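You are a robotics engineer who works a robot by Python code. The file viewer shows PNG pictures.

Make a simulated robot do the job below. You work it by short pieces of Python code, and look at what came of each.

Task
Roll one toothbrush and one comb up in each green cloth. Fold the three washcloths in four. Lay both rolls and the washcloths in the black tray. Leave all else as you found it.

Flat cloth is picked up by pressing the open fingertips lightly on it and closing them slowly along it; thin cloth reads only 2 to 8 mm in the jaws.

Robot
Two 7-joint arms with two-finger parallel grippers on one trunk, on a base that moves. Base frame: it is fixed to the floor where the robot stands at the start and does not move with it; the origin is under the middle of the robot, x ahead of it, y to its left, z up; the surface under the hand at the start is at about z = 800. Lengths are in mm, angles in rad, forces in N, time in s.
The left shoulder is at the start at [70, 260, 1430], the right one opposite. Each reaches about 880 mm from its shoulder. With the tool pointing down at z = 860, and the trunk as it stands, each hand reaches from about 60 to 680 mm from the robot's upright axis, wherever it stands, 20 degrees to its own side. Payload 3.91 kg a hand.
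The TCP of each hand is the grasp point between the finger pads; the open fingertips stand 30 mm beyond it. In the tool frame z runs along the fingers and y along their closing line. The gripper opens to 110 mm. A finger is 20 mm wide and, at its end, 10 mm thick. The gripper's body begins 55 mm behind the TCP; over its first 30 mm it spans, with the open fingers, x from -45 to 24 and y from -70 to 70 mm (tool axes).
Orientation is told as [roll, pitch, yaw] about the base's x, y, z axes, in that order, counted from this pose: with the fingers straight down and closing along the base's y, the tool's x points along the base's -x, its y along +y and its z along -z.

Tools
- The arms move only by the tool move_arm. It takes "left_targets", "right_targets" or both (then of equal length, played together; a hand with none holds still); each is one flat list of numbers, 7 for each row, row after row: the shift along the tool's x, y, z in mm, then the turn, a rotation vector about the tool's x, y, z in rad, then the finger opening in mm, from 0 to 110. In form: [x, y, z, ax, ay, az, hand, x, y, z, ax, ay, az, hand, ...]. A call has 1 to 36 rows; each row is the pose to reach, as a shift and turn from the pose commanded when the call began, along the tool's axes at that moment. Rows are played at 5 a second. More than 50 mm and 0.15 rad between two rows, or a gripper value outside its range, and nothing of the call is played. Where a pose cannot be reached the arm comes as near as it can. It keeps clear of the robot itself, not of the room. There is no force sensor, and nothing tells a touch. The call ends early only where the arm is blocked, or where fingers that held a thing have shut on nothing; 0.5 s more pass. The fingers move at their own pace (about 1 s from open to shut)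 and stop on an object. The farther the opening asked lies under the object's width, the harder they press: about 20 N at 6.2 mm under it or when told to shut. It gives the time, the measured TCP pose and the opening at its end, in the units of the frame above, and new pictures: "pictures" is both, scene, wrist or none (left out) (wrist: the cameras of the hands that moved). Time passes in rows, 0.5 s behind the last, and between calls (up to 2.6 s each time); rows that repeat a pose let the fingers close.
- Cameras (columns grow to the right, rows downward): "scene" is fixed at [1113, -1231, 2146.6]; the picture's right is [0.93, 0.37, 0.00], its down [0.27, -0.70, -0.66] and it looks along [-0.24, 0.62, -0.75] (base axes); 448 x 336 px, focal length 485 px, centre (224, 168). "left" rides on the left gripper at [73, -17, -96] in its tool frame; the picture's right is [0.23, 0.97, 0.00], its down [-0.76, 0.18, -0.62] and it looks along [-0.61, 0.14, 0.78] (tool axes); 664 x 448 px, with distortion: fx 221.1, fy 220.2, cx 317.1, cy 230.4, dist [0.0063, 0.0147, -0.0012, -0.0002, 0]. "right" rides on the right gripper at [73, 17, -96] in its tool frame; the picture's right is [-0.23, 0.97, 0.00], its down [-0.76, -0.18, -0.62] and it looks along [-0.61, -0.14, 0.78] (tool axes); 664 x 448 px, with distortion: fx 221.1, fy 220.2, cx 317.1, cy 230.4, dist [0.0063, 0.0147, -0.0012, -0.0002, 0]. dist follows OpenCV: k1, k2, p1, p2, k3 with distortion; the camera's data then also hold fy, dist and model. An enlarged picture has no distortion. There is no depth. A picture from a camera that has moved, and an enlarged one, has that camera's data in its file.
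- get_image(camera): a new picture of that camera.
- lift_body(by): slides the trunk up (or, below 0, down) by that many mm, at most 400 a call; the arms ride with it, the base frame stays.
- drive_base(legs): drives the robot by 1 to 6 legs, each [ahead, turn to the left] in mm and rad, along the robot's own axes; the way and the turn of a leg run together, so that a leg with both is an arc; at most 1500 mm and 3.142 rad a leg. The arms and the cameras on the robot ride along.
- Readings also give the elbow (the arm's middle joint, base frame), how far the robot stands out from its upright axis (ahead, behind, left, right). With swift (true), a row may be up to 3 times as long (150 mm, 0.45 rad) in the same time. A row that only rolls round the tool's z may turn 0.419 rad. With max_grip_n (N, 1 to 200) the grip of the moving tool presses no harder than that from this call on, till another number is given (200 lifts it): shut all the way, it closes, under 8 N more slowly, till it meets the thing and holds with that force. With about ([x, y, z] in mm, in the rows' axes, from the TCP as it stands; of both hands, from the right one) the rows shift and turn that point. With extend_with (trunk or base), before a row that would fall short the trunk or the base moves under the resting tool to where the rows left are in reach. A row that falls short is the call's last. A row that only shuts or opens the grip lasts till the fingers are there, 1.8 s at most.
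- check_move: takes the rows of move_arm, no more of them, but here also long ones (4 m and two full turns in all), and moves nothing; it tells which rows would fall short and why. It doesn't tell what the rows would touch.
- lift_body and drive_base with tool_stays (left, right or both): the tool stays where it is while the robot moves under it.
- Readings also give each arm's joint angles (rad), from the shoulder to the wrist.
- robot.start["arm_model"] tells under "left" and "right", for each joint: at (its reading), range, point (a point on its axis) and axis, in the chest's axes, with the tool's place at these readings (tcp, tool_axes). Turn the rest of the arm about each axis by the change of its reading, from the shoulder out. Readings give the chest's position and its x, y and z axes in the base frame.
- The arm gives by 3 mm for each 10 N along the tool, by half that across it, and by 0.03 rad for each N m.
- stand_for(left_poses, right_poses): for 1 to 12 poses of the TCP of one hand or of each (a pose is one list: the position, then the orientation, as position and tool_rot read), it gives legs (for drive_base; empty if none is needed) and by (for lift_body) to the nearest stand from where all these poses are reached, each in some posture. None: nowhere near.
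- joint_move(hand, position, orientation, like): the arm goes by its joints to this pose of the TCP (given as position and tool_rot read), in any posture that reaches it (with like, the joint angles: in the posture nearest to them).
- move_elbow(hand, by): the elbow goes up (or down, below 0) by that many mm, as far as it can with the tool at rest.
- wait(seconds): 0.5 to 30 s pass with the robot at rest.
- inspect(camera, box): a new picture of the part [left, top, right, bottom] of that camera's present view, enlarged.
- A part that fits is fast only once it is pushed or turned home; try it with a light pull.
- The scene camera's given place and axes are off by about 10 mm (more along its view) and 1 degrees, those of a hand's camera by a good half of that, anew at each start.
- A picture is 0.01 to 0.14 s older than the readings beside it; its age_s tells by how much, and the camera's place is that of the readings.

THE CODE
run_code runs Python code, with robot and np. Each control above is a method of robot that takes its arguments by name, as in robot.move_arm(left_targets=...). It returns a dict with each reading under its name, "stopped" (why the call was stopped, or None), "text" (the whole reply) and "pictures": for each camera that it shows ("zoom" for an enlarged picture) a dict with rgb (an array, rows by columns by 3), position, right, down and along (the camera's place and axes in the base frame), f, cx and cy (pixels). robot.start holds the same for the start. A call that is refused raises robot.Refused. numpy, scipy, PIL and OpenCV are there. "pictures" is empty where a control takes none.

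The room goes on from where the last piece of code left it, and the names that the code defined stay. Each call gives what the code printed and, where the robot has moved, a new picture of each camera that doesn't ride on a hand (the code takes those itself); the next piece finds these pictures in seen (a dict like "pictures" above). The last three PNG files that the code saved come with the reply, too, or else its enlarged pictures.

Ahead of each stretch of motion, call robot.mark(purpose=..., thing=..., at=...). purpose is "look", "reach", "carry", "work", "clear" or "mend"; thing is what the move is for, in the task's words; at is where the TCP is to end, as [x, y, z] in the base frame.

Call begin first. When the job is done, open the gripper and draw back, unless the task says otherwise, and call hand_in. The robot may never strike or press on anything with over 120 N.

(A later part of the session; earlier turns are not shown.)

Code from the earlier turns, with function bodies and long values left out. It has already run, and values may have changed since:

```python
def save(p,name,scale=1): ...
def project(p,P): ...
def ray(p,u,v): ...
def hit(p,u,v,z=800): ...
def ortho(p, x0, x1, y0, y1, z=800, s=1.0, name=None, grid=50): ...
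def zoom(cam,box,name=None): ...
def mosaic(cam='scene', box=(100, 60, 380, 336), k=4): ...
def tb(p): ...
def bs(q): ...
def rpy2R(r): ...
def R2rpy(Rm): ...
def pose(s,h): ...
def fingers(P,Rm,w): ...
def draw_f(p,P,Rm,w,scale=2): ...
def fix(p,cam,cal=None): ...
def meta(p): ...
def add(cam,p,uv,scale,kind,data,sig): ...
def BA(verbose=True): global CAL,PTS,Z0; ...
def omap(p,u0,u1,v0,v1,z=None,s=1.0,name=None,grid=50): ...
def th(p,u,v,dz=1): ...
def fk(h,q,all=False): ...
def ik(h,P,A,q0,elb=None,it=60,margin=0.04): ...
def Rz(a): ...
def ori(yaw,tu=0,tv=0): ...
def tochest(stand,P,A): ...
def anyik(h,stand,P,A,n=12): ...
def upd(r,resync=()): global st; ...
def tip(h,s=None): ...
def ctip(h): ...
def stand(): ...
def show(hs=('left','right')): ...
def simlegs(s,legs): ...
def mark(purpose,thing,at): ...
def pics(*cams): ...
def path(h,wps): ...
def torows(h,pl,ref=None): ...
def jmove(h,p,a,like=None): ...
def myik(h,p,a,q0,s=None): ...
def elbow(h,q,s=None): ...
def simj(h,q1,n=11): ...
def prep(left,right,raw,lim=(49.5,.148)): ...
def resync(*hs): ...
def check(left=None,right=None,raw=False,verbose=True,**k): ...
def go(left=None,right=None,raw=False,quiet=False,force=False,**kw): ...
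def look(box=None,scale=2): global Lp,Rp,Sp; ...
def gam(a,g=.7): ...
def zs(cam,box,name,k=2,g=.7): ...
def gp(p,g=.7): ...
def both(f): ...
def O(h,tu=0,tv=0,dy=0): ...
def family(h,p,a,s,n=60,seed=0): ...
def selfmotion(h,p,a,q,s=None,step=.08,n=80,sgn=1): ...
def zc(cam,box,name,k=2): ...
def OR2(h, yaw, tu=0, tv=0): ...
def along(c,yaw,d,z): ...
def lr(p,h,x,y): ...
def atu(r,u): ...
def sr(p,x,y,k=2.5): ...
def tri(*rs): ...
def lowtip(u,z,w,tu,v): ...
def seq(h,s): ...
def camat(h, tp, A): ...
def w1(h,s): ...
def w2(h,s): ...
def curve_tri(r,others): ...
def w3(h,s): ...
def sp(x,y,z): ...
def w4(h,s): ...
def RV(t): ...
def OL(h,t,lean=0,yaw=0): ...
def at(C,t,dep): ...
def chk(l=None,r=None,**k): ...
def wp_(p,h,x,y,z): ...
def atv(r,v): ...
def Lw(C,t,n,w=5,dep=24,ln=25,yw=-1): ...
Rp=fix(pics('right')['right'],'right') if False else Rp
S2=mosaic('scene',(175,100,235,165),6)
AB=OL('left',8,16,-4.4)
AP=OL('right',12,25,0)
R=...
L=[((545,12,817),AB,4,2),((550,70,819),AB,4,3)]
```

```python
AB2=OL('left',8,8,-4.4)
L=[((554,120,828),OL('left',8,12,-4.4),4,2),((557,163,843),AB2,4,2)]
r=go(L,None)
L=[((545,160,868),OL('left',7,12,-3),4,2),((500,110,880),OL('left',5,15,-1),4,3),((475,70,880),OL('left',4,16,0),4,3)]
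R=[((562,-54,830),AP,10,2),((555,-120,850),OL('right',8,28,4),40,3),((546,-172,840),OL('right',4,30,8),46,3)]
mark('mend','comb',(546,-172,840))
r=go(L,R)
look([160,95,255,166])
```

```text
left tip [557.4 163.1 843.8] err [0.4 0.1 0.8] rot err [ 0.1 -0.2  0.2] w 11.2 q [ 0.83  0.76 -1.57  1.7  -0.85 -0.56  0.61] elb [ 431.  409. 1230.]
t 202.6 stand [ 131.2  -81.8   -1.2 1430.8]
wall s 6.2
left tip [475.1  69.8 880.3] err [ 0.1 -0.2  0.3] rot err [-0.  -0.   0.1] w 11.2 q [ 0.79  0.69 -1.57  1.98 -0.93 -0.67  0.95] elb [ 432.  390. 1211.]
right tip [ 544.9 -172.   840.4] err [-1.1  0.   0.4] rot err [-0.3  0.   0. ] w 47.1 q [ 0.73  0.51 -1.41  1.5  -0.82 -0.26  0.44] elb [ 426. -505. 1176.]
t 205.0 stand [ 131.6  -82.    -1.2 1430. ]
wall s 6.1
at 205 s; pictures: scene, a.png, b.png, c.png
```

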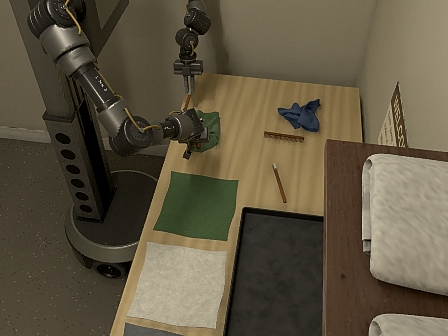

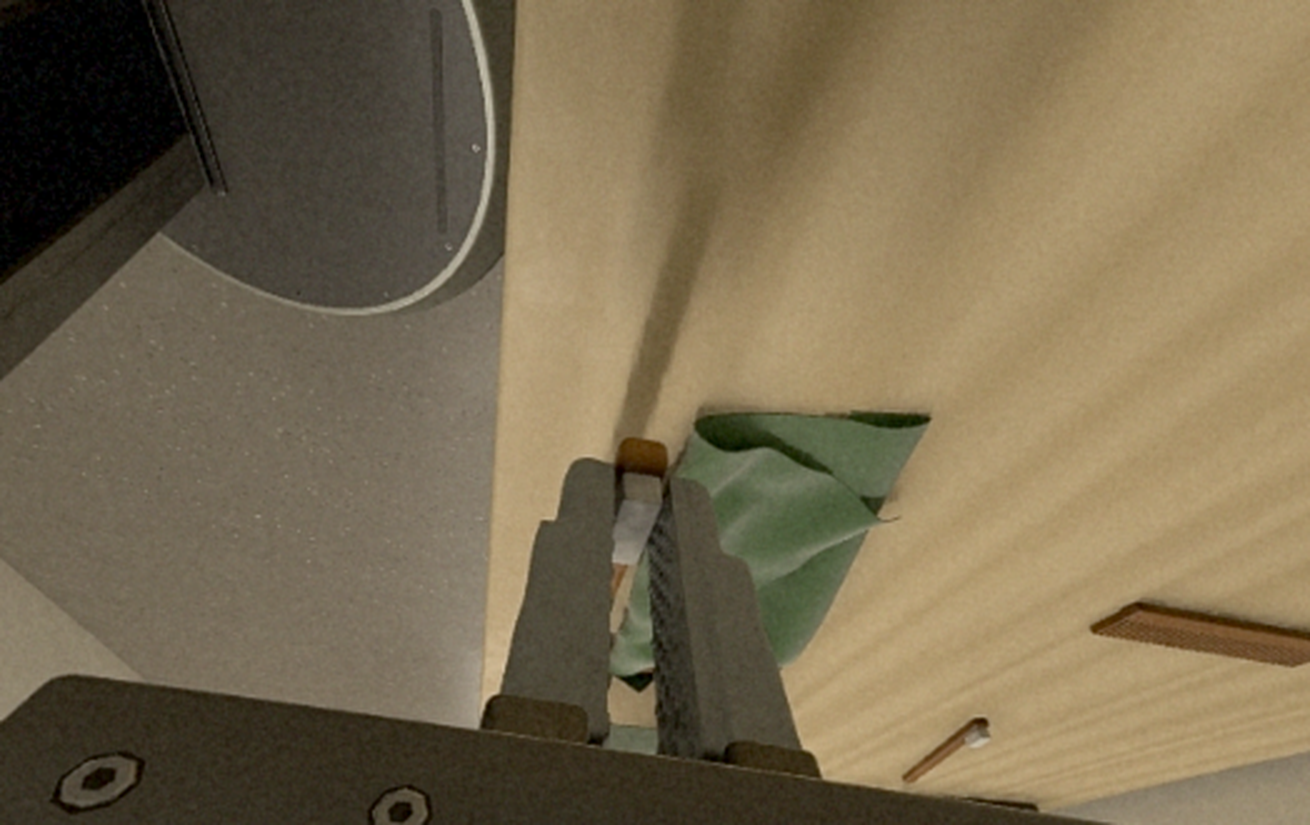

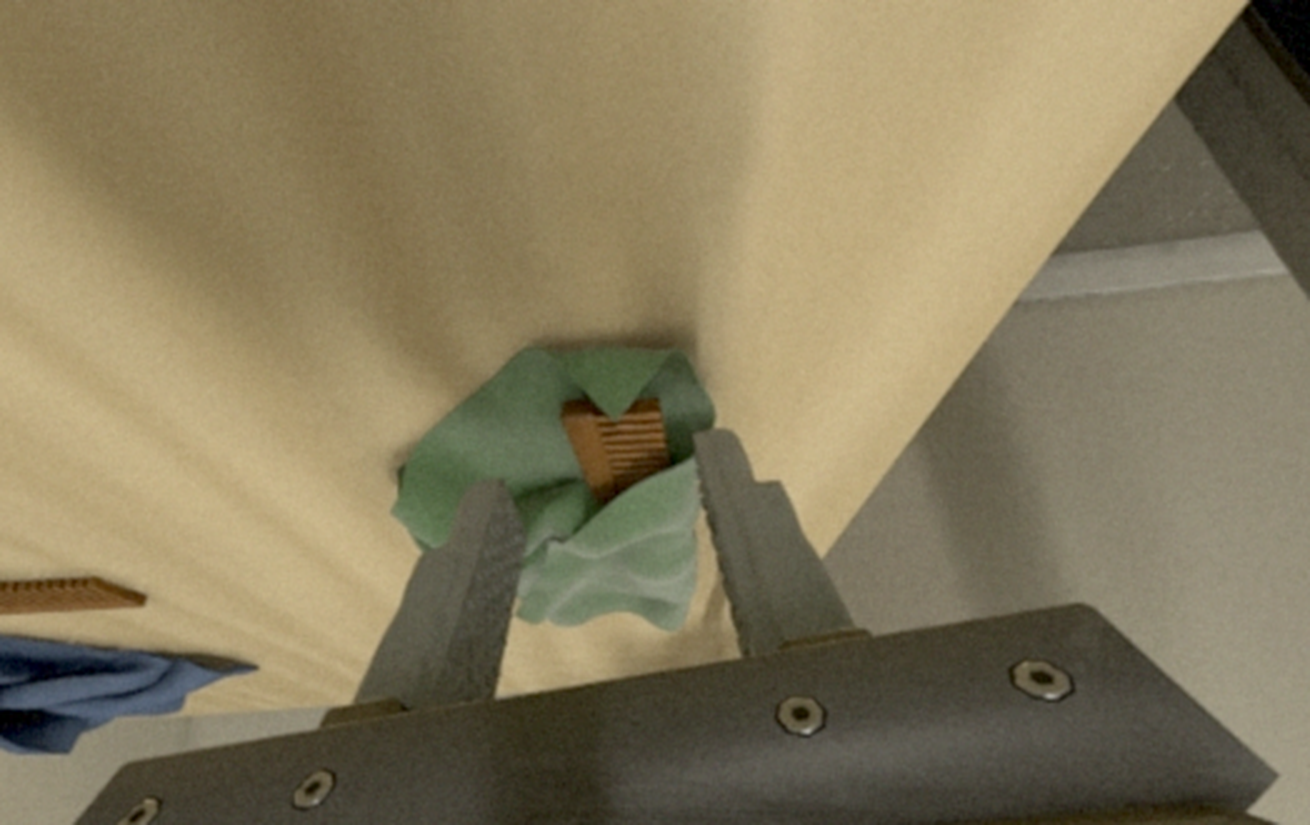

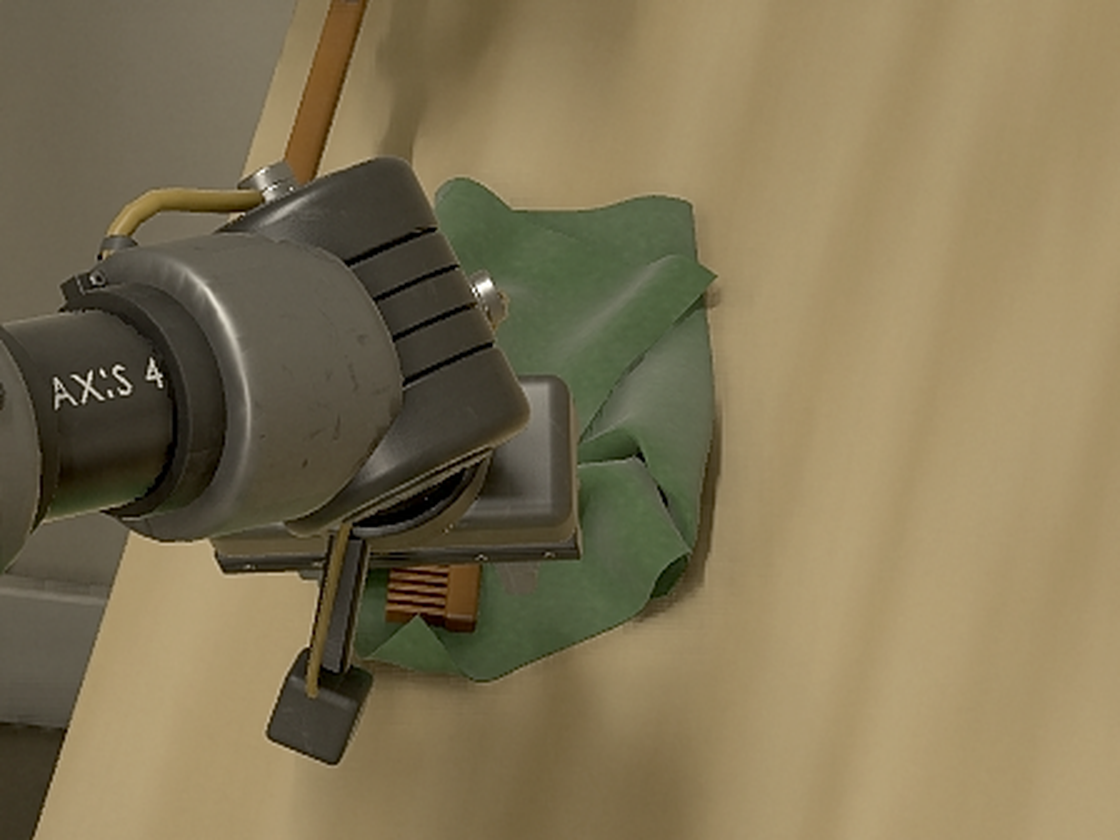

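```python
print(tri(lr(Rp,'right',565,404),sr(Sp,476,618)),tri(lr(Rp,'right',660,401),sr(Sp,386,610)))
for p in [(565,404),(660,401),(668,460),(597,495)]: print(wp_(Rp,'right',*p,811))
print('flap edge',[wp_(Rp,'right',*p,820) for p in [(695,458),(650,478),(610,500)]],'loop',wp_(Rp,'right',714,415,815))
zs('right',[260,120,380,220],'a.png',2,0.7)
```

```text
(array([ 556. , -154.2,  799. ]), [0.9, 0.9]) (array([ 526.8, -158.7,  803.8]), [0.4, 0.4])
[ 554.5 -169.9  811. ]
[ 527.9 -167.9  811. ]
[ 524.7 -138.1  811. ]
[ 550.  -119.2  811. ]
flap edge [array([ 517.8, -151.6,  820. ]), array([ 531.4, -142.3,  820. ]), array([ 545. , -130.4,  820. ])] loop [ 512.9 -164.9  815. ]
at 205 s; pictures: a.png
```

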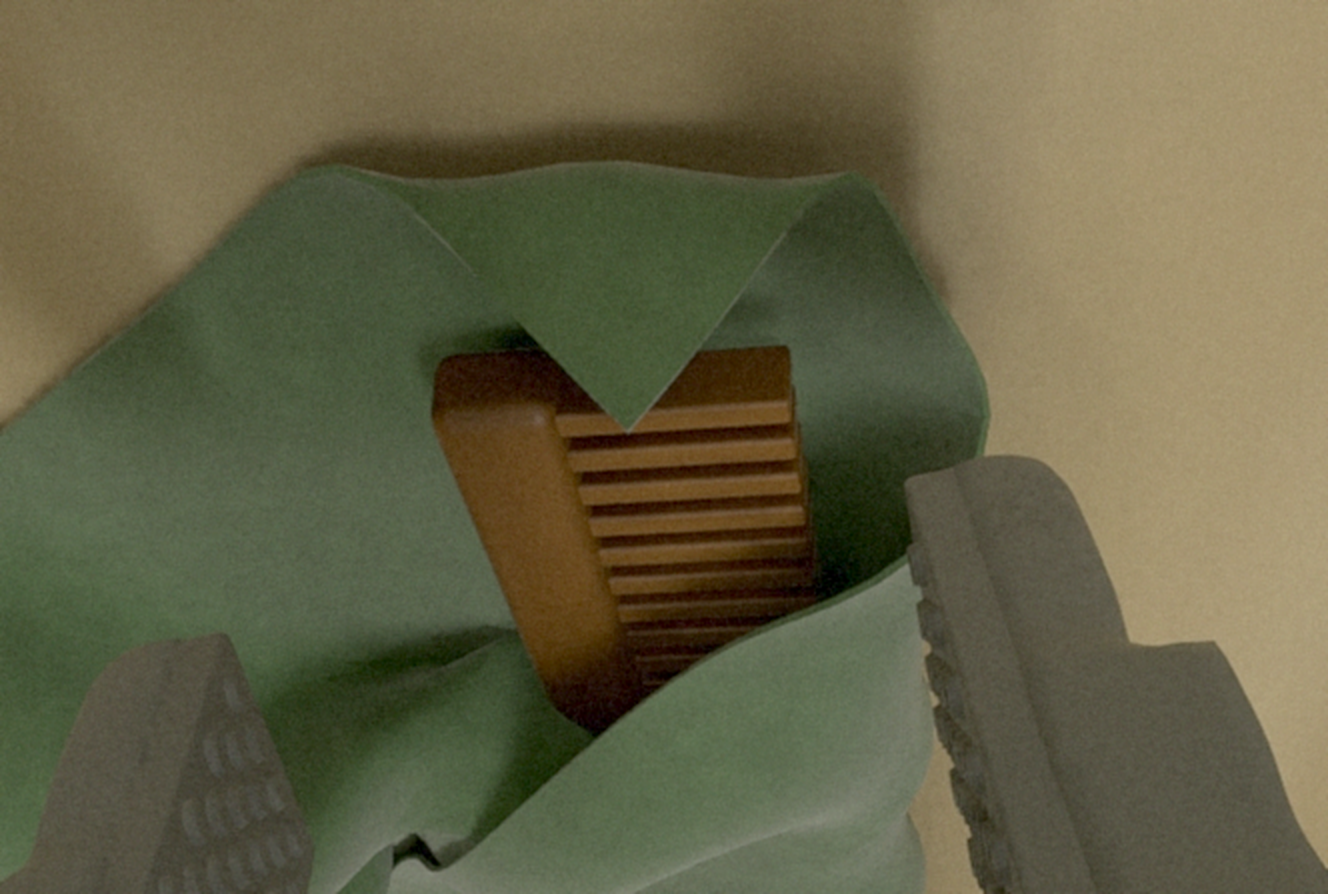

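```python
AC=OL('right',2,30,8); P=(541.5,-146,807.3)
R=[((543,-156,822),OL('right',3,30,8),40,2),(P,AC,39,2),(P,AC,36,1),(P,AC,33,1),(P,AC,30,1),(P,AC,24,1)]
mark('mend','comb',P)
r=go(None,R,max_grip_n=10)
look([160,95,255,166])
```

```text
right tip [ 540.6 -146.4  807.8] err [-0.9 -0.4  0.5] rot err [0.  0.1 0.1] w 29.6 q [ 0.7   0.41 -1.43  1.34 -0.8  -0.23  0.39] elb [ 429. -470. 1159.]
t 207.5 stand [ 131.6  -81.8   -1.2 1430. ]
wall s 9.5
at 208 s; pictures: scene, a.png, b.png, c.png
```

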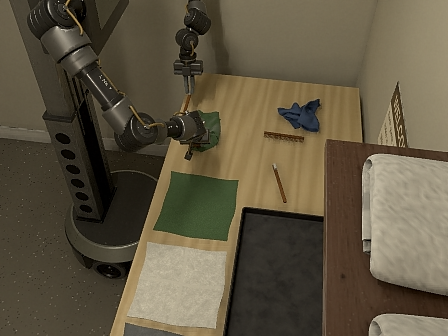

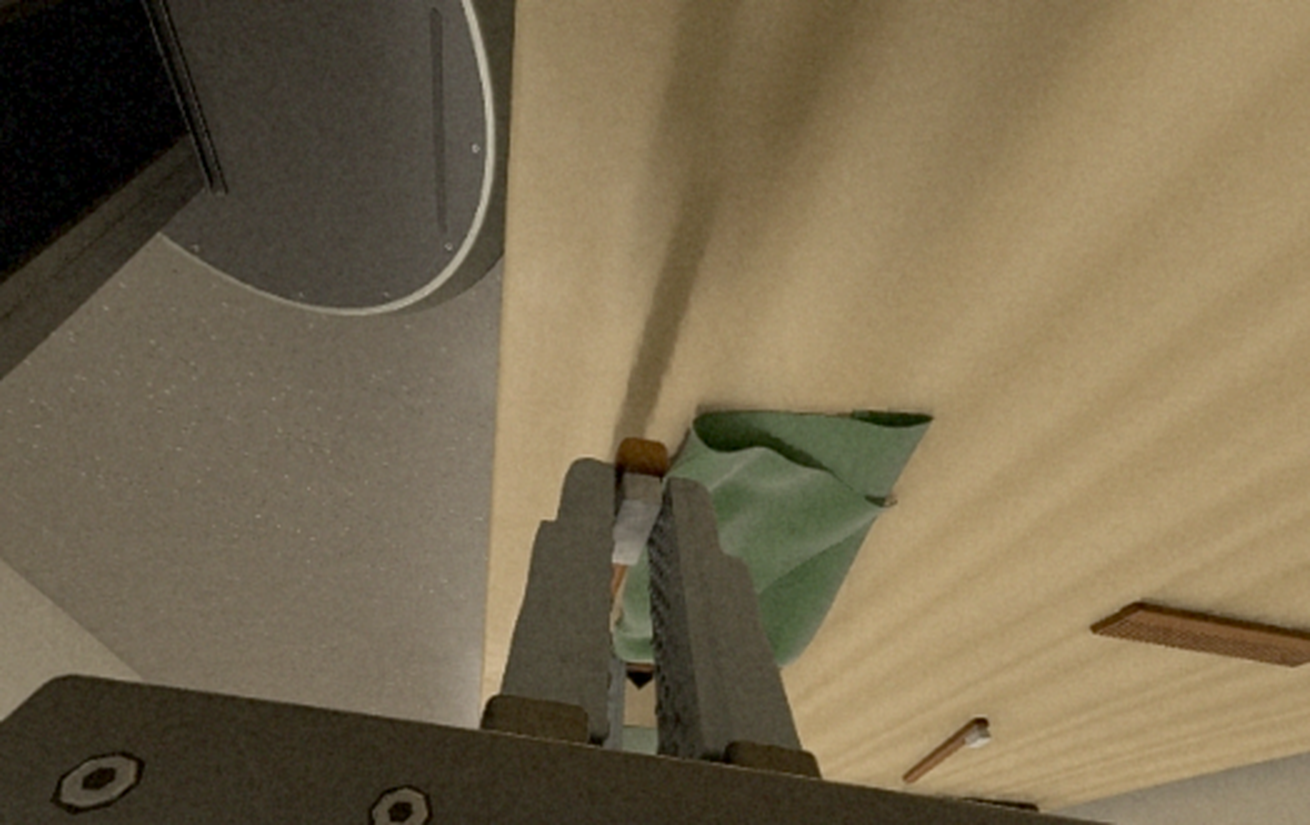

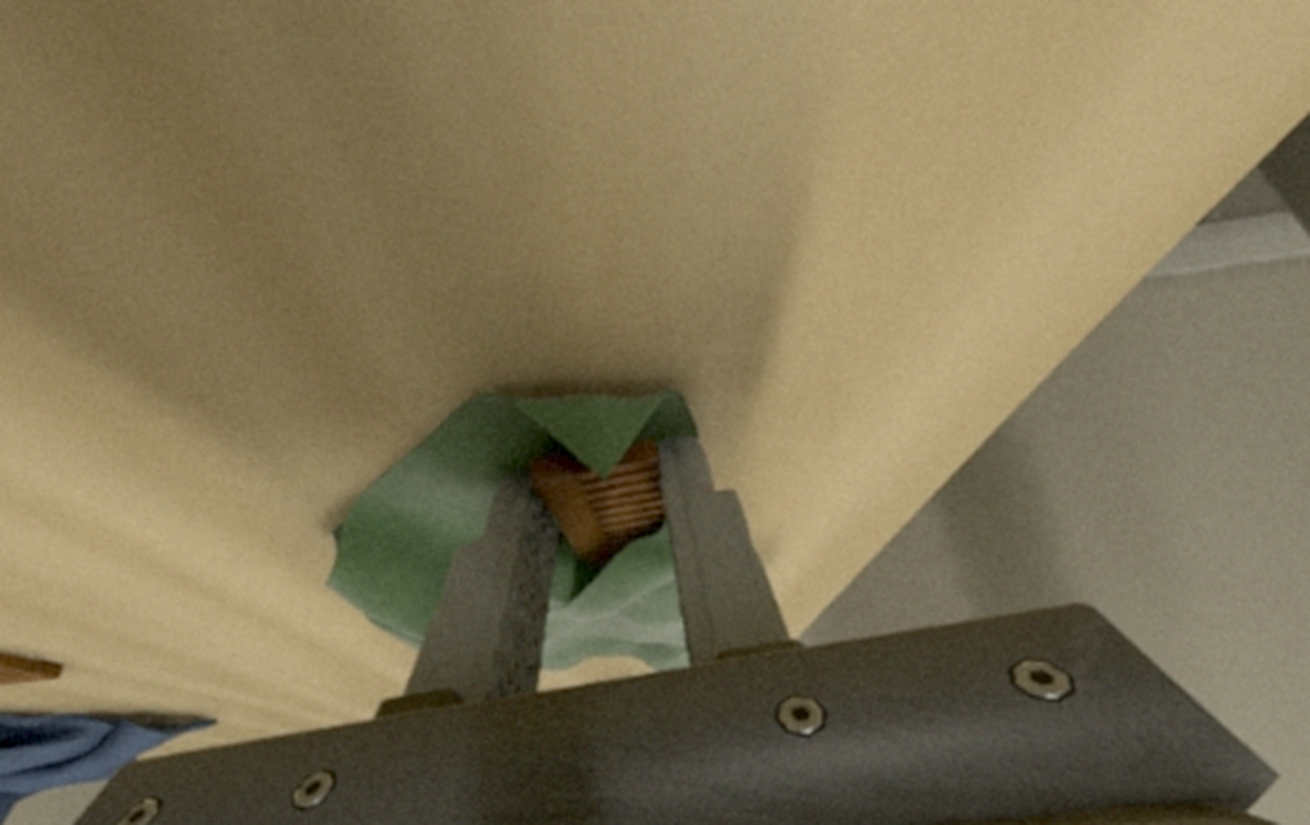

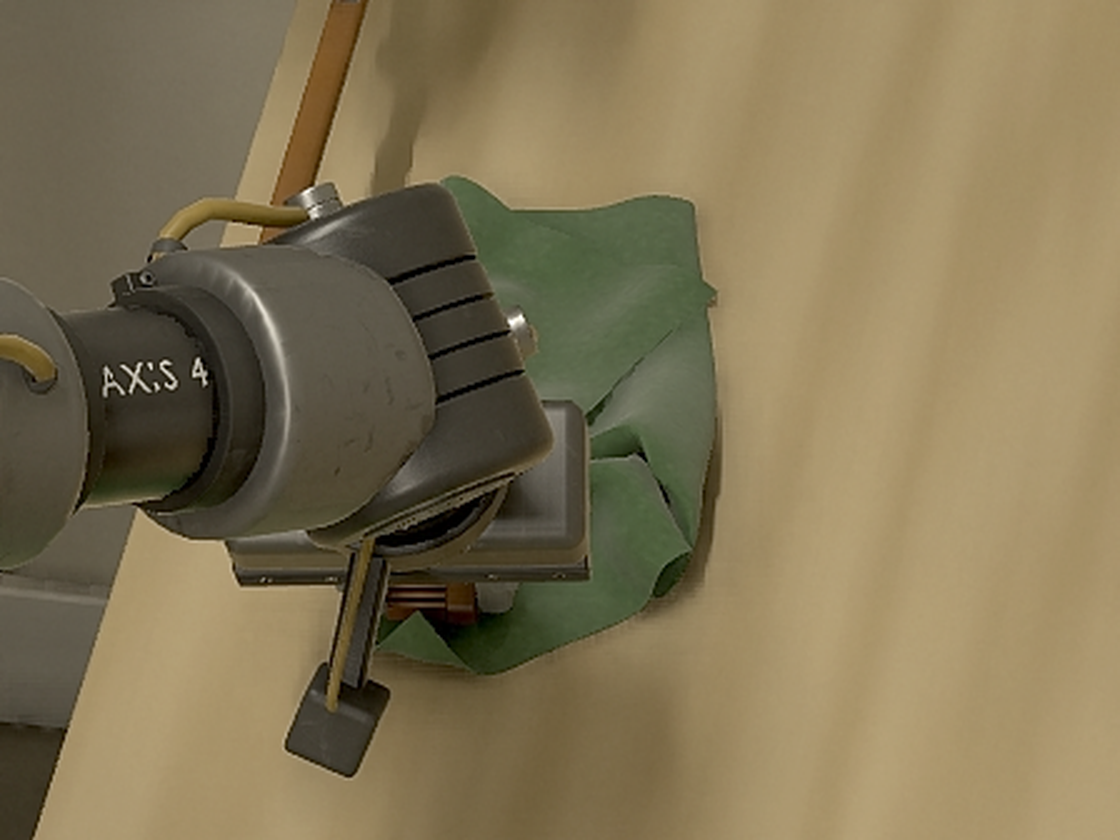

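```python
R=[((542,-149,818),OL('right',2,27,8),24,1),((548,-190,827),OL('right',2,25,8),24,2),((562,-290,832),OL('right',2,26,8),24,3)]
mark('mend','comb',(562,-290,832))
r=go(None,R)
look([160,100,255,171])
```

```text
right tip [ 560.9 -289.9  832.7] err [-1.1  0.1  0.7] rot err [-0.3  0.   0.1] w 29.4 q [ 0.77  0.67 -1.41  1.42 -0.87 -0.13  0.33] elb [ 415. -558. 1207.]
t 209.8 stand [ 131.7  -81.8   -1.2 1430.6]
wall s 6.9
at 210 s; pictures: scene, a.png, b.png, c.png
```

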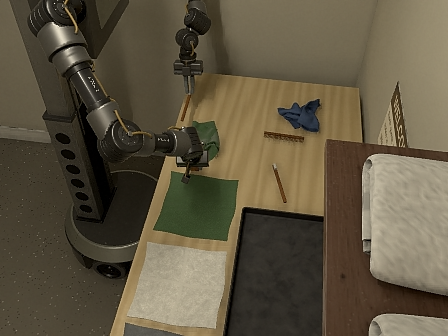

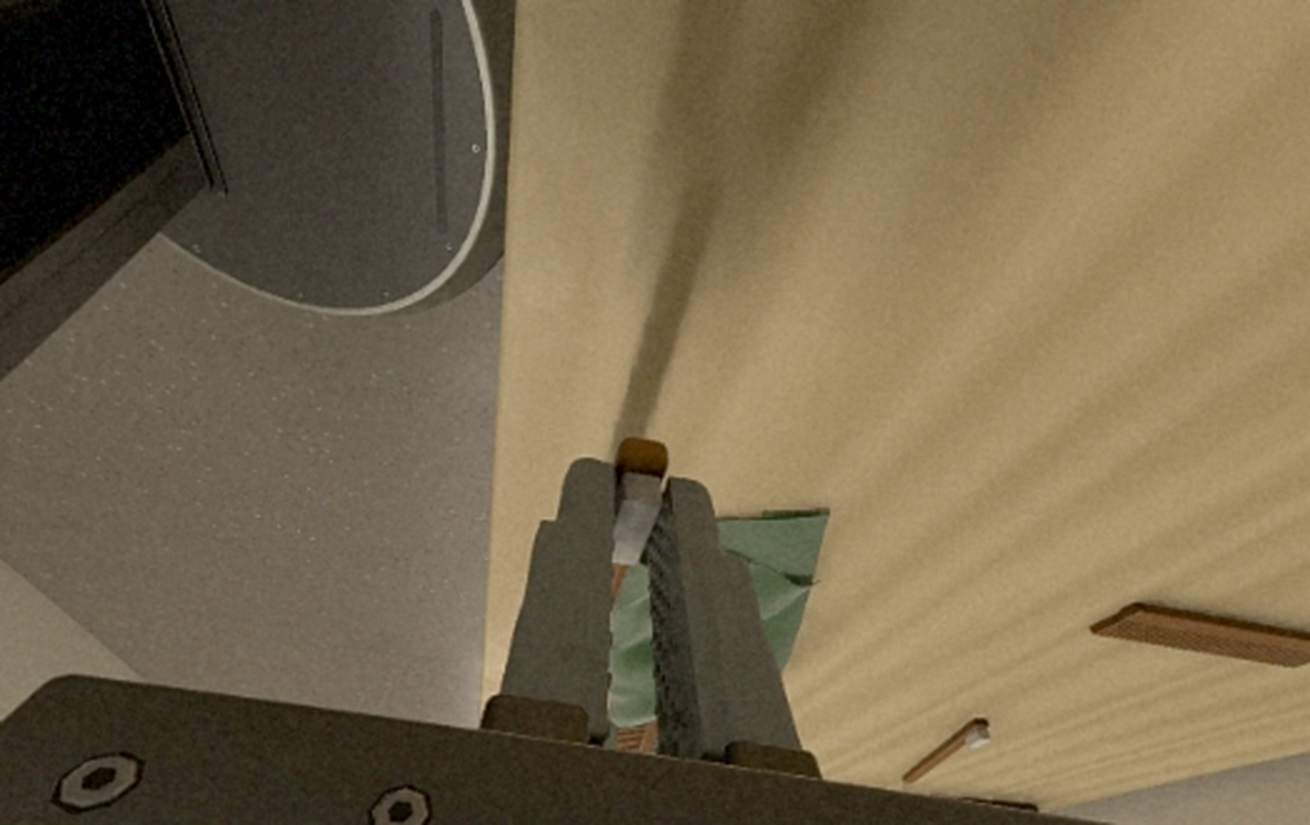

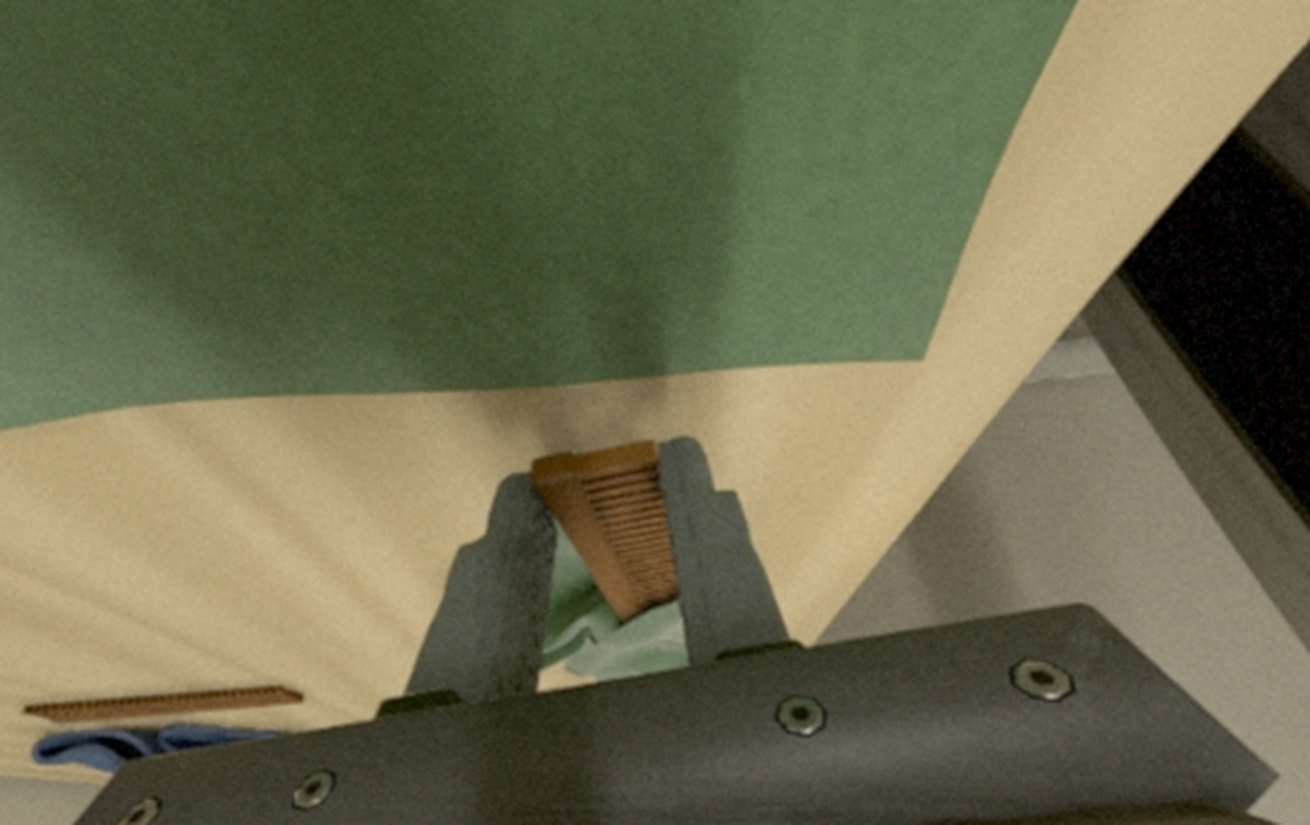

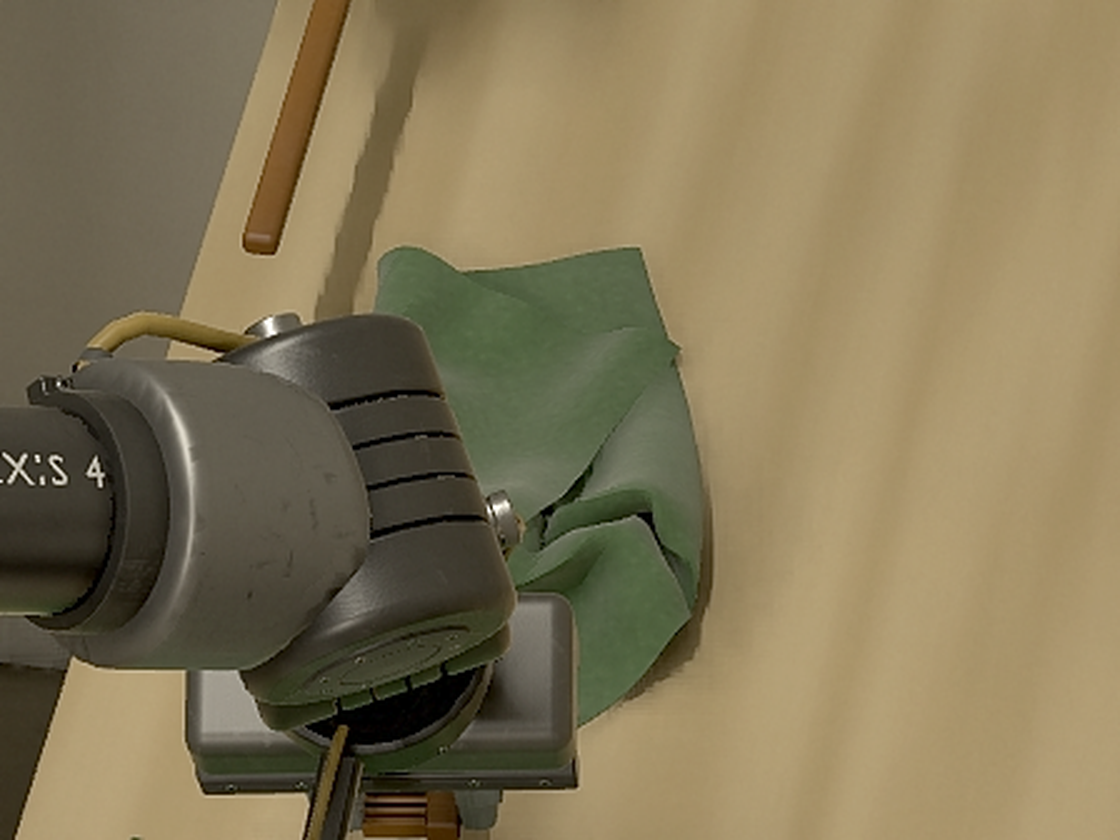

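```python
R=[((566,-322,848),OL('right',2,25,8),24,2),((555,-335,868),OL('right',2,27,7),24,1),((500,-280,868),OL('right',2,29,3),24,3),((470,-190,845),OL('right',2,30,0),24,3),((468,-150,822),OL('right',2,30,0),24,2)]
mark('carry','comb',(468,-146,806))
r=go(None,R)
look([150,95,245,166])
```

```text
right tip [ 466.5 -149.9  822.1] err [-1.5  0.1  0.1] rot err [0.  0.3 0. ] w 29.4 q [ 0.56  0.54 -1.41  1.68 -0.69 -0.48  0.55] elb [ 376. -514. 1143.]
t 212.4 stand [ 131.8  -81.1   -1.2 1429.5]
wall s 11.5
at 213 s; pictures: scene, a.png, b.png, c.png
```

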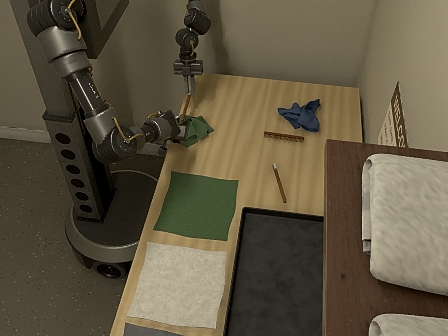

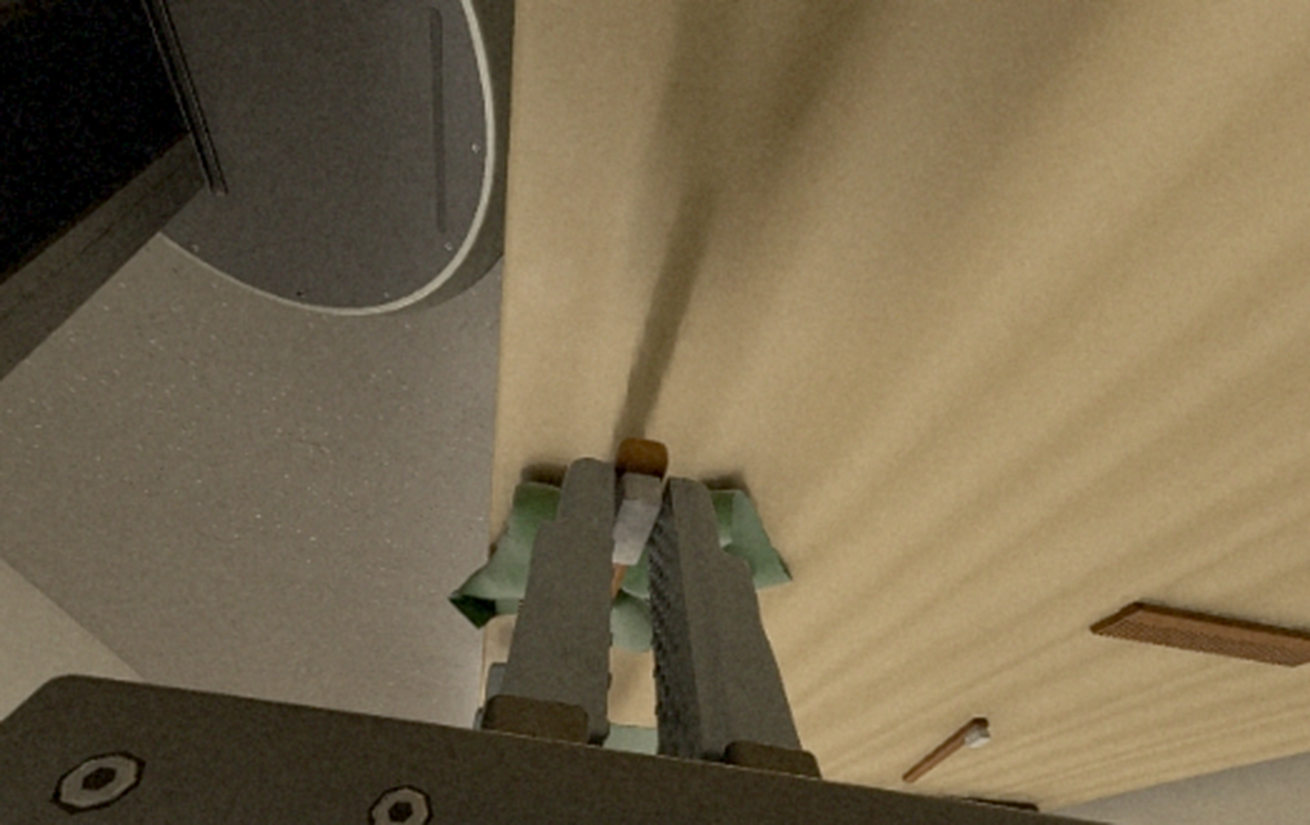

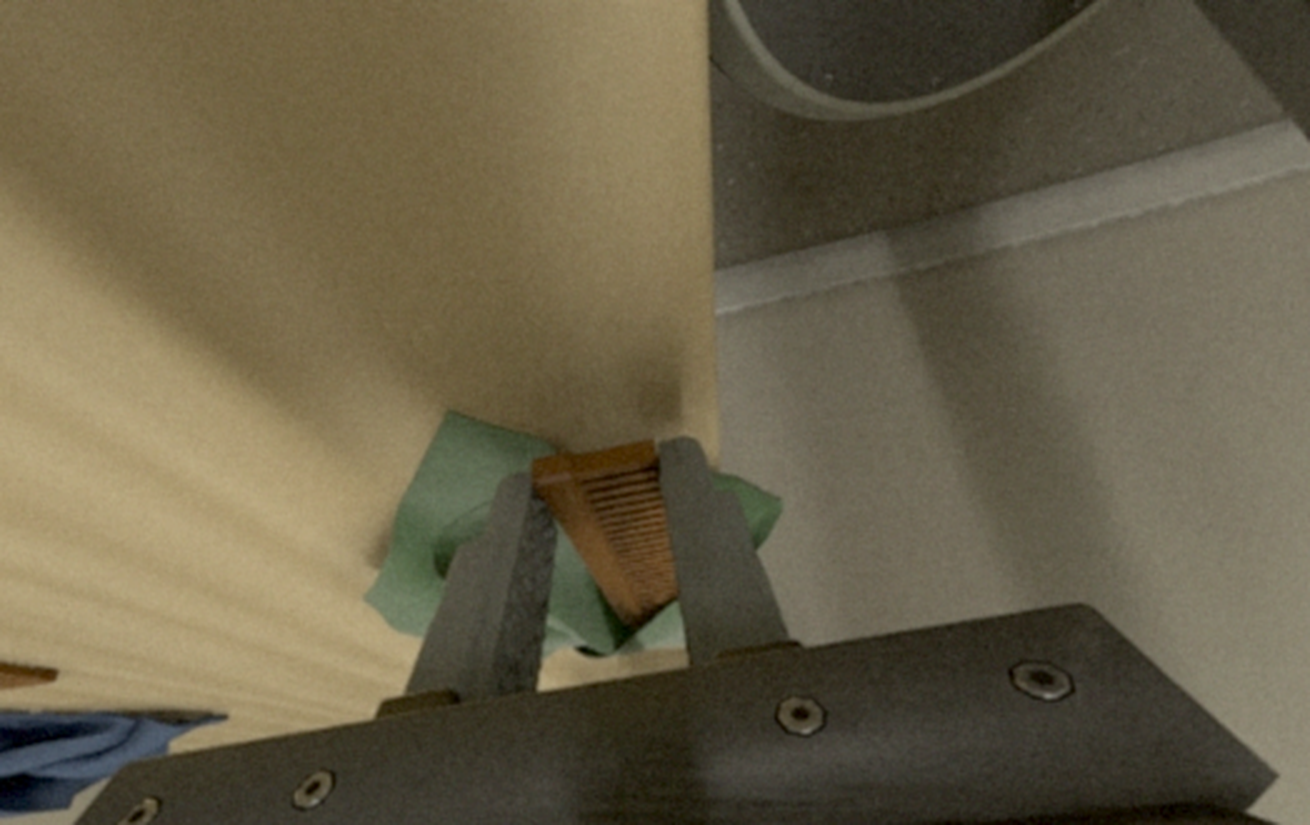

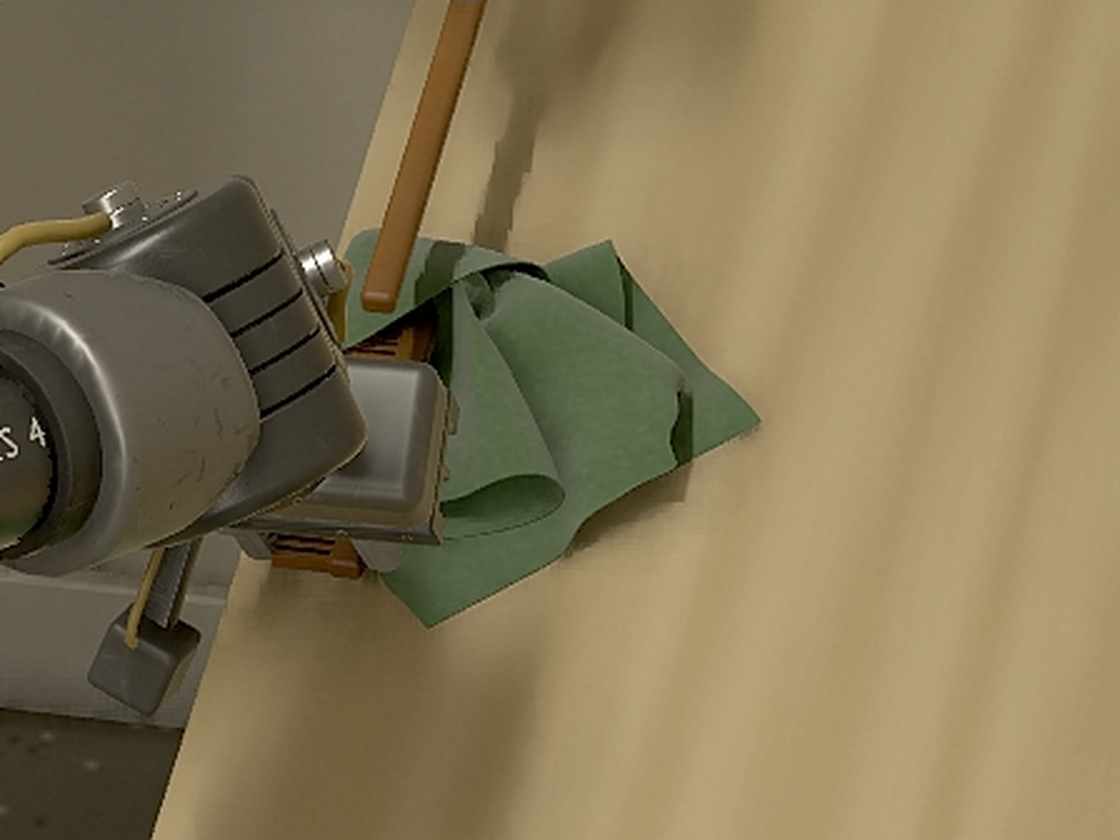

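```python
R=[((510,-150,824),OL('right',2,27,0),24,2),((565,-150,824),OL('right',2,24,0),24,2),((572,-160,823),OL('right',2,23.5,0),24,1),((572,-285,823),OL('right',2,23.5,0),24,3)]
mark('mend','comb',(572,-285,823))
r=go(None,R)
look([160,95,255,166])
```

```text
right tip [ 570.9 -285.2  823.7] err [-1.1 -0.2  0.7] rot err [-0.2  0.   0. ] w 29.4 q [ 0.73  0.65 -1.37  1.43 -0.85 -0.24  0.44] elb [ 410. -552. 1195.]
t 214.8 stand [ 131.6  -82.4   -1.2 1429.9]
wall s 15.5
at 215 s; pictures: scene, a.png, b.png, c.png
```

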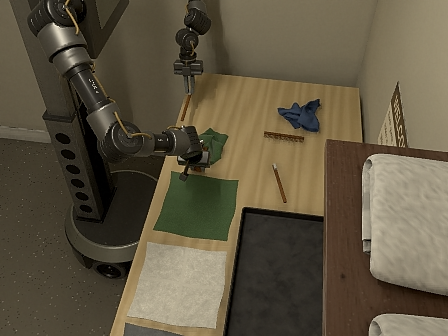

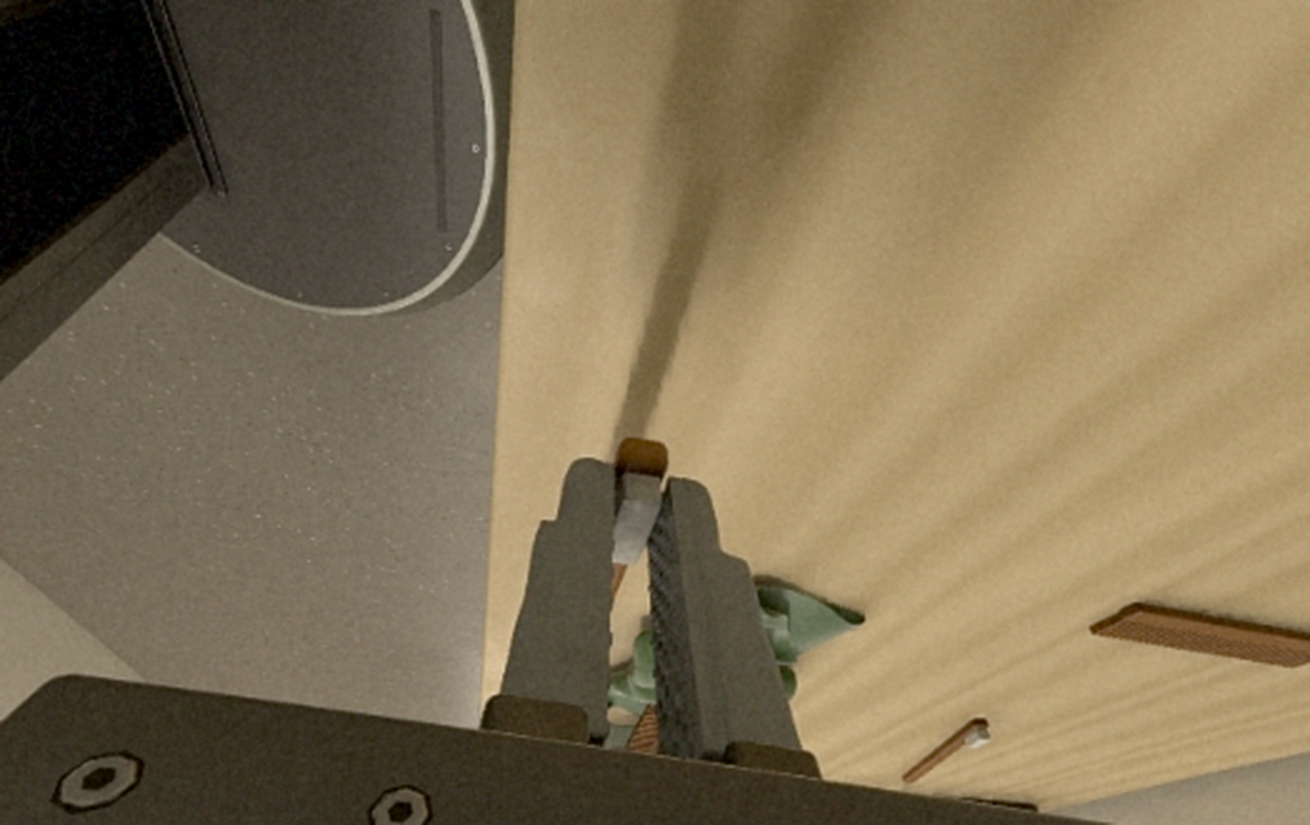

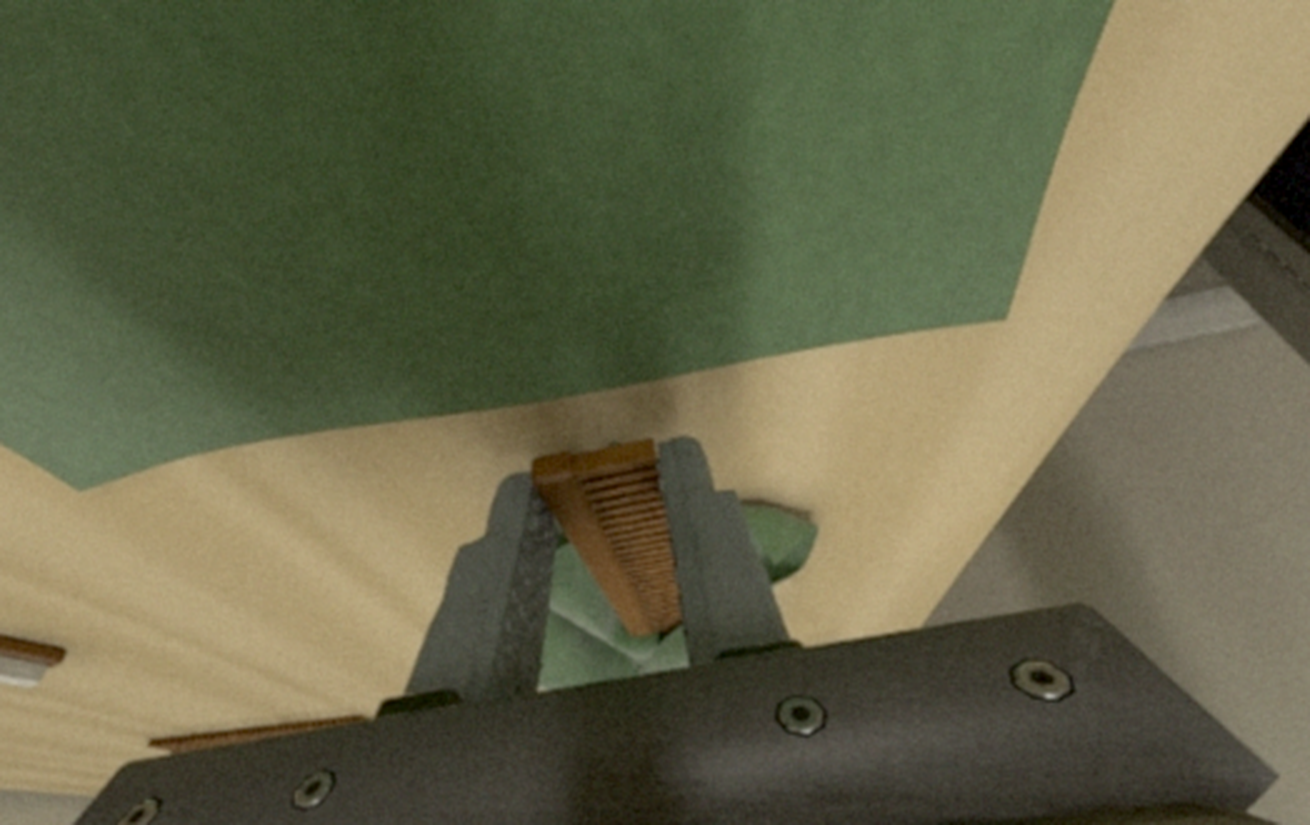

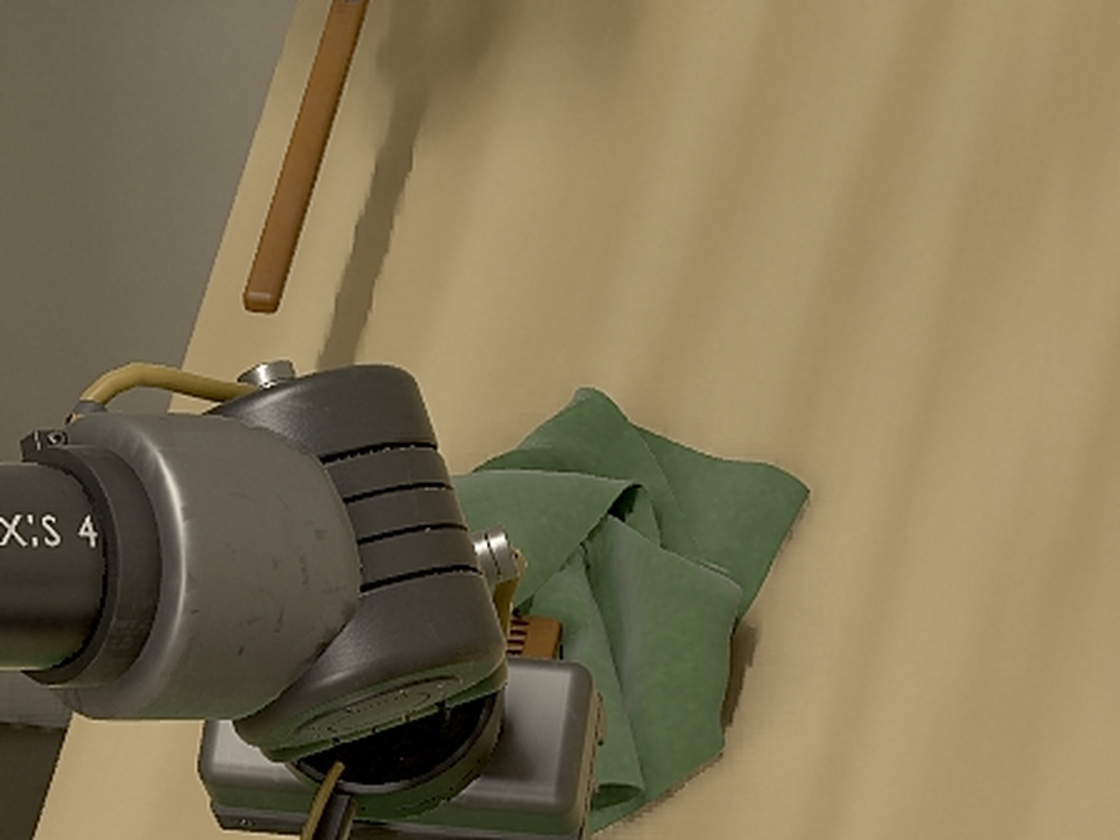

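```python
R=[((574,-308,828),OL('right',2,23.5,0),24,1),((572,-318,862),OL('right',2,27,0),24,2),((520,-300,872),OL('right',2,30,0),24,2),((468,-240,868),OL('right',2,30,0),24,2)]
mark('carry','comb',(462,-146,806))
r=go(None,R)
look([160,105,255,176])
```

```text
right tip [ 466.8 -239.6  868.8] err [-1.2  0.4  0.8] rot err [-0.2  0.2 -0.1] w 29.4 q [ 0.59  0.78 -1.35  1.87 -0.77 -0.39  0.58] elb [ 357. -591. 1192.]
t 216.9 stand [ 131.4  -81.5   -1.2 1429.8]
wall s 9.8
at 217 s; pictures: scene, a.png, b.png, c.png
```

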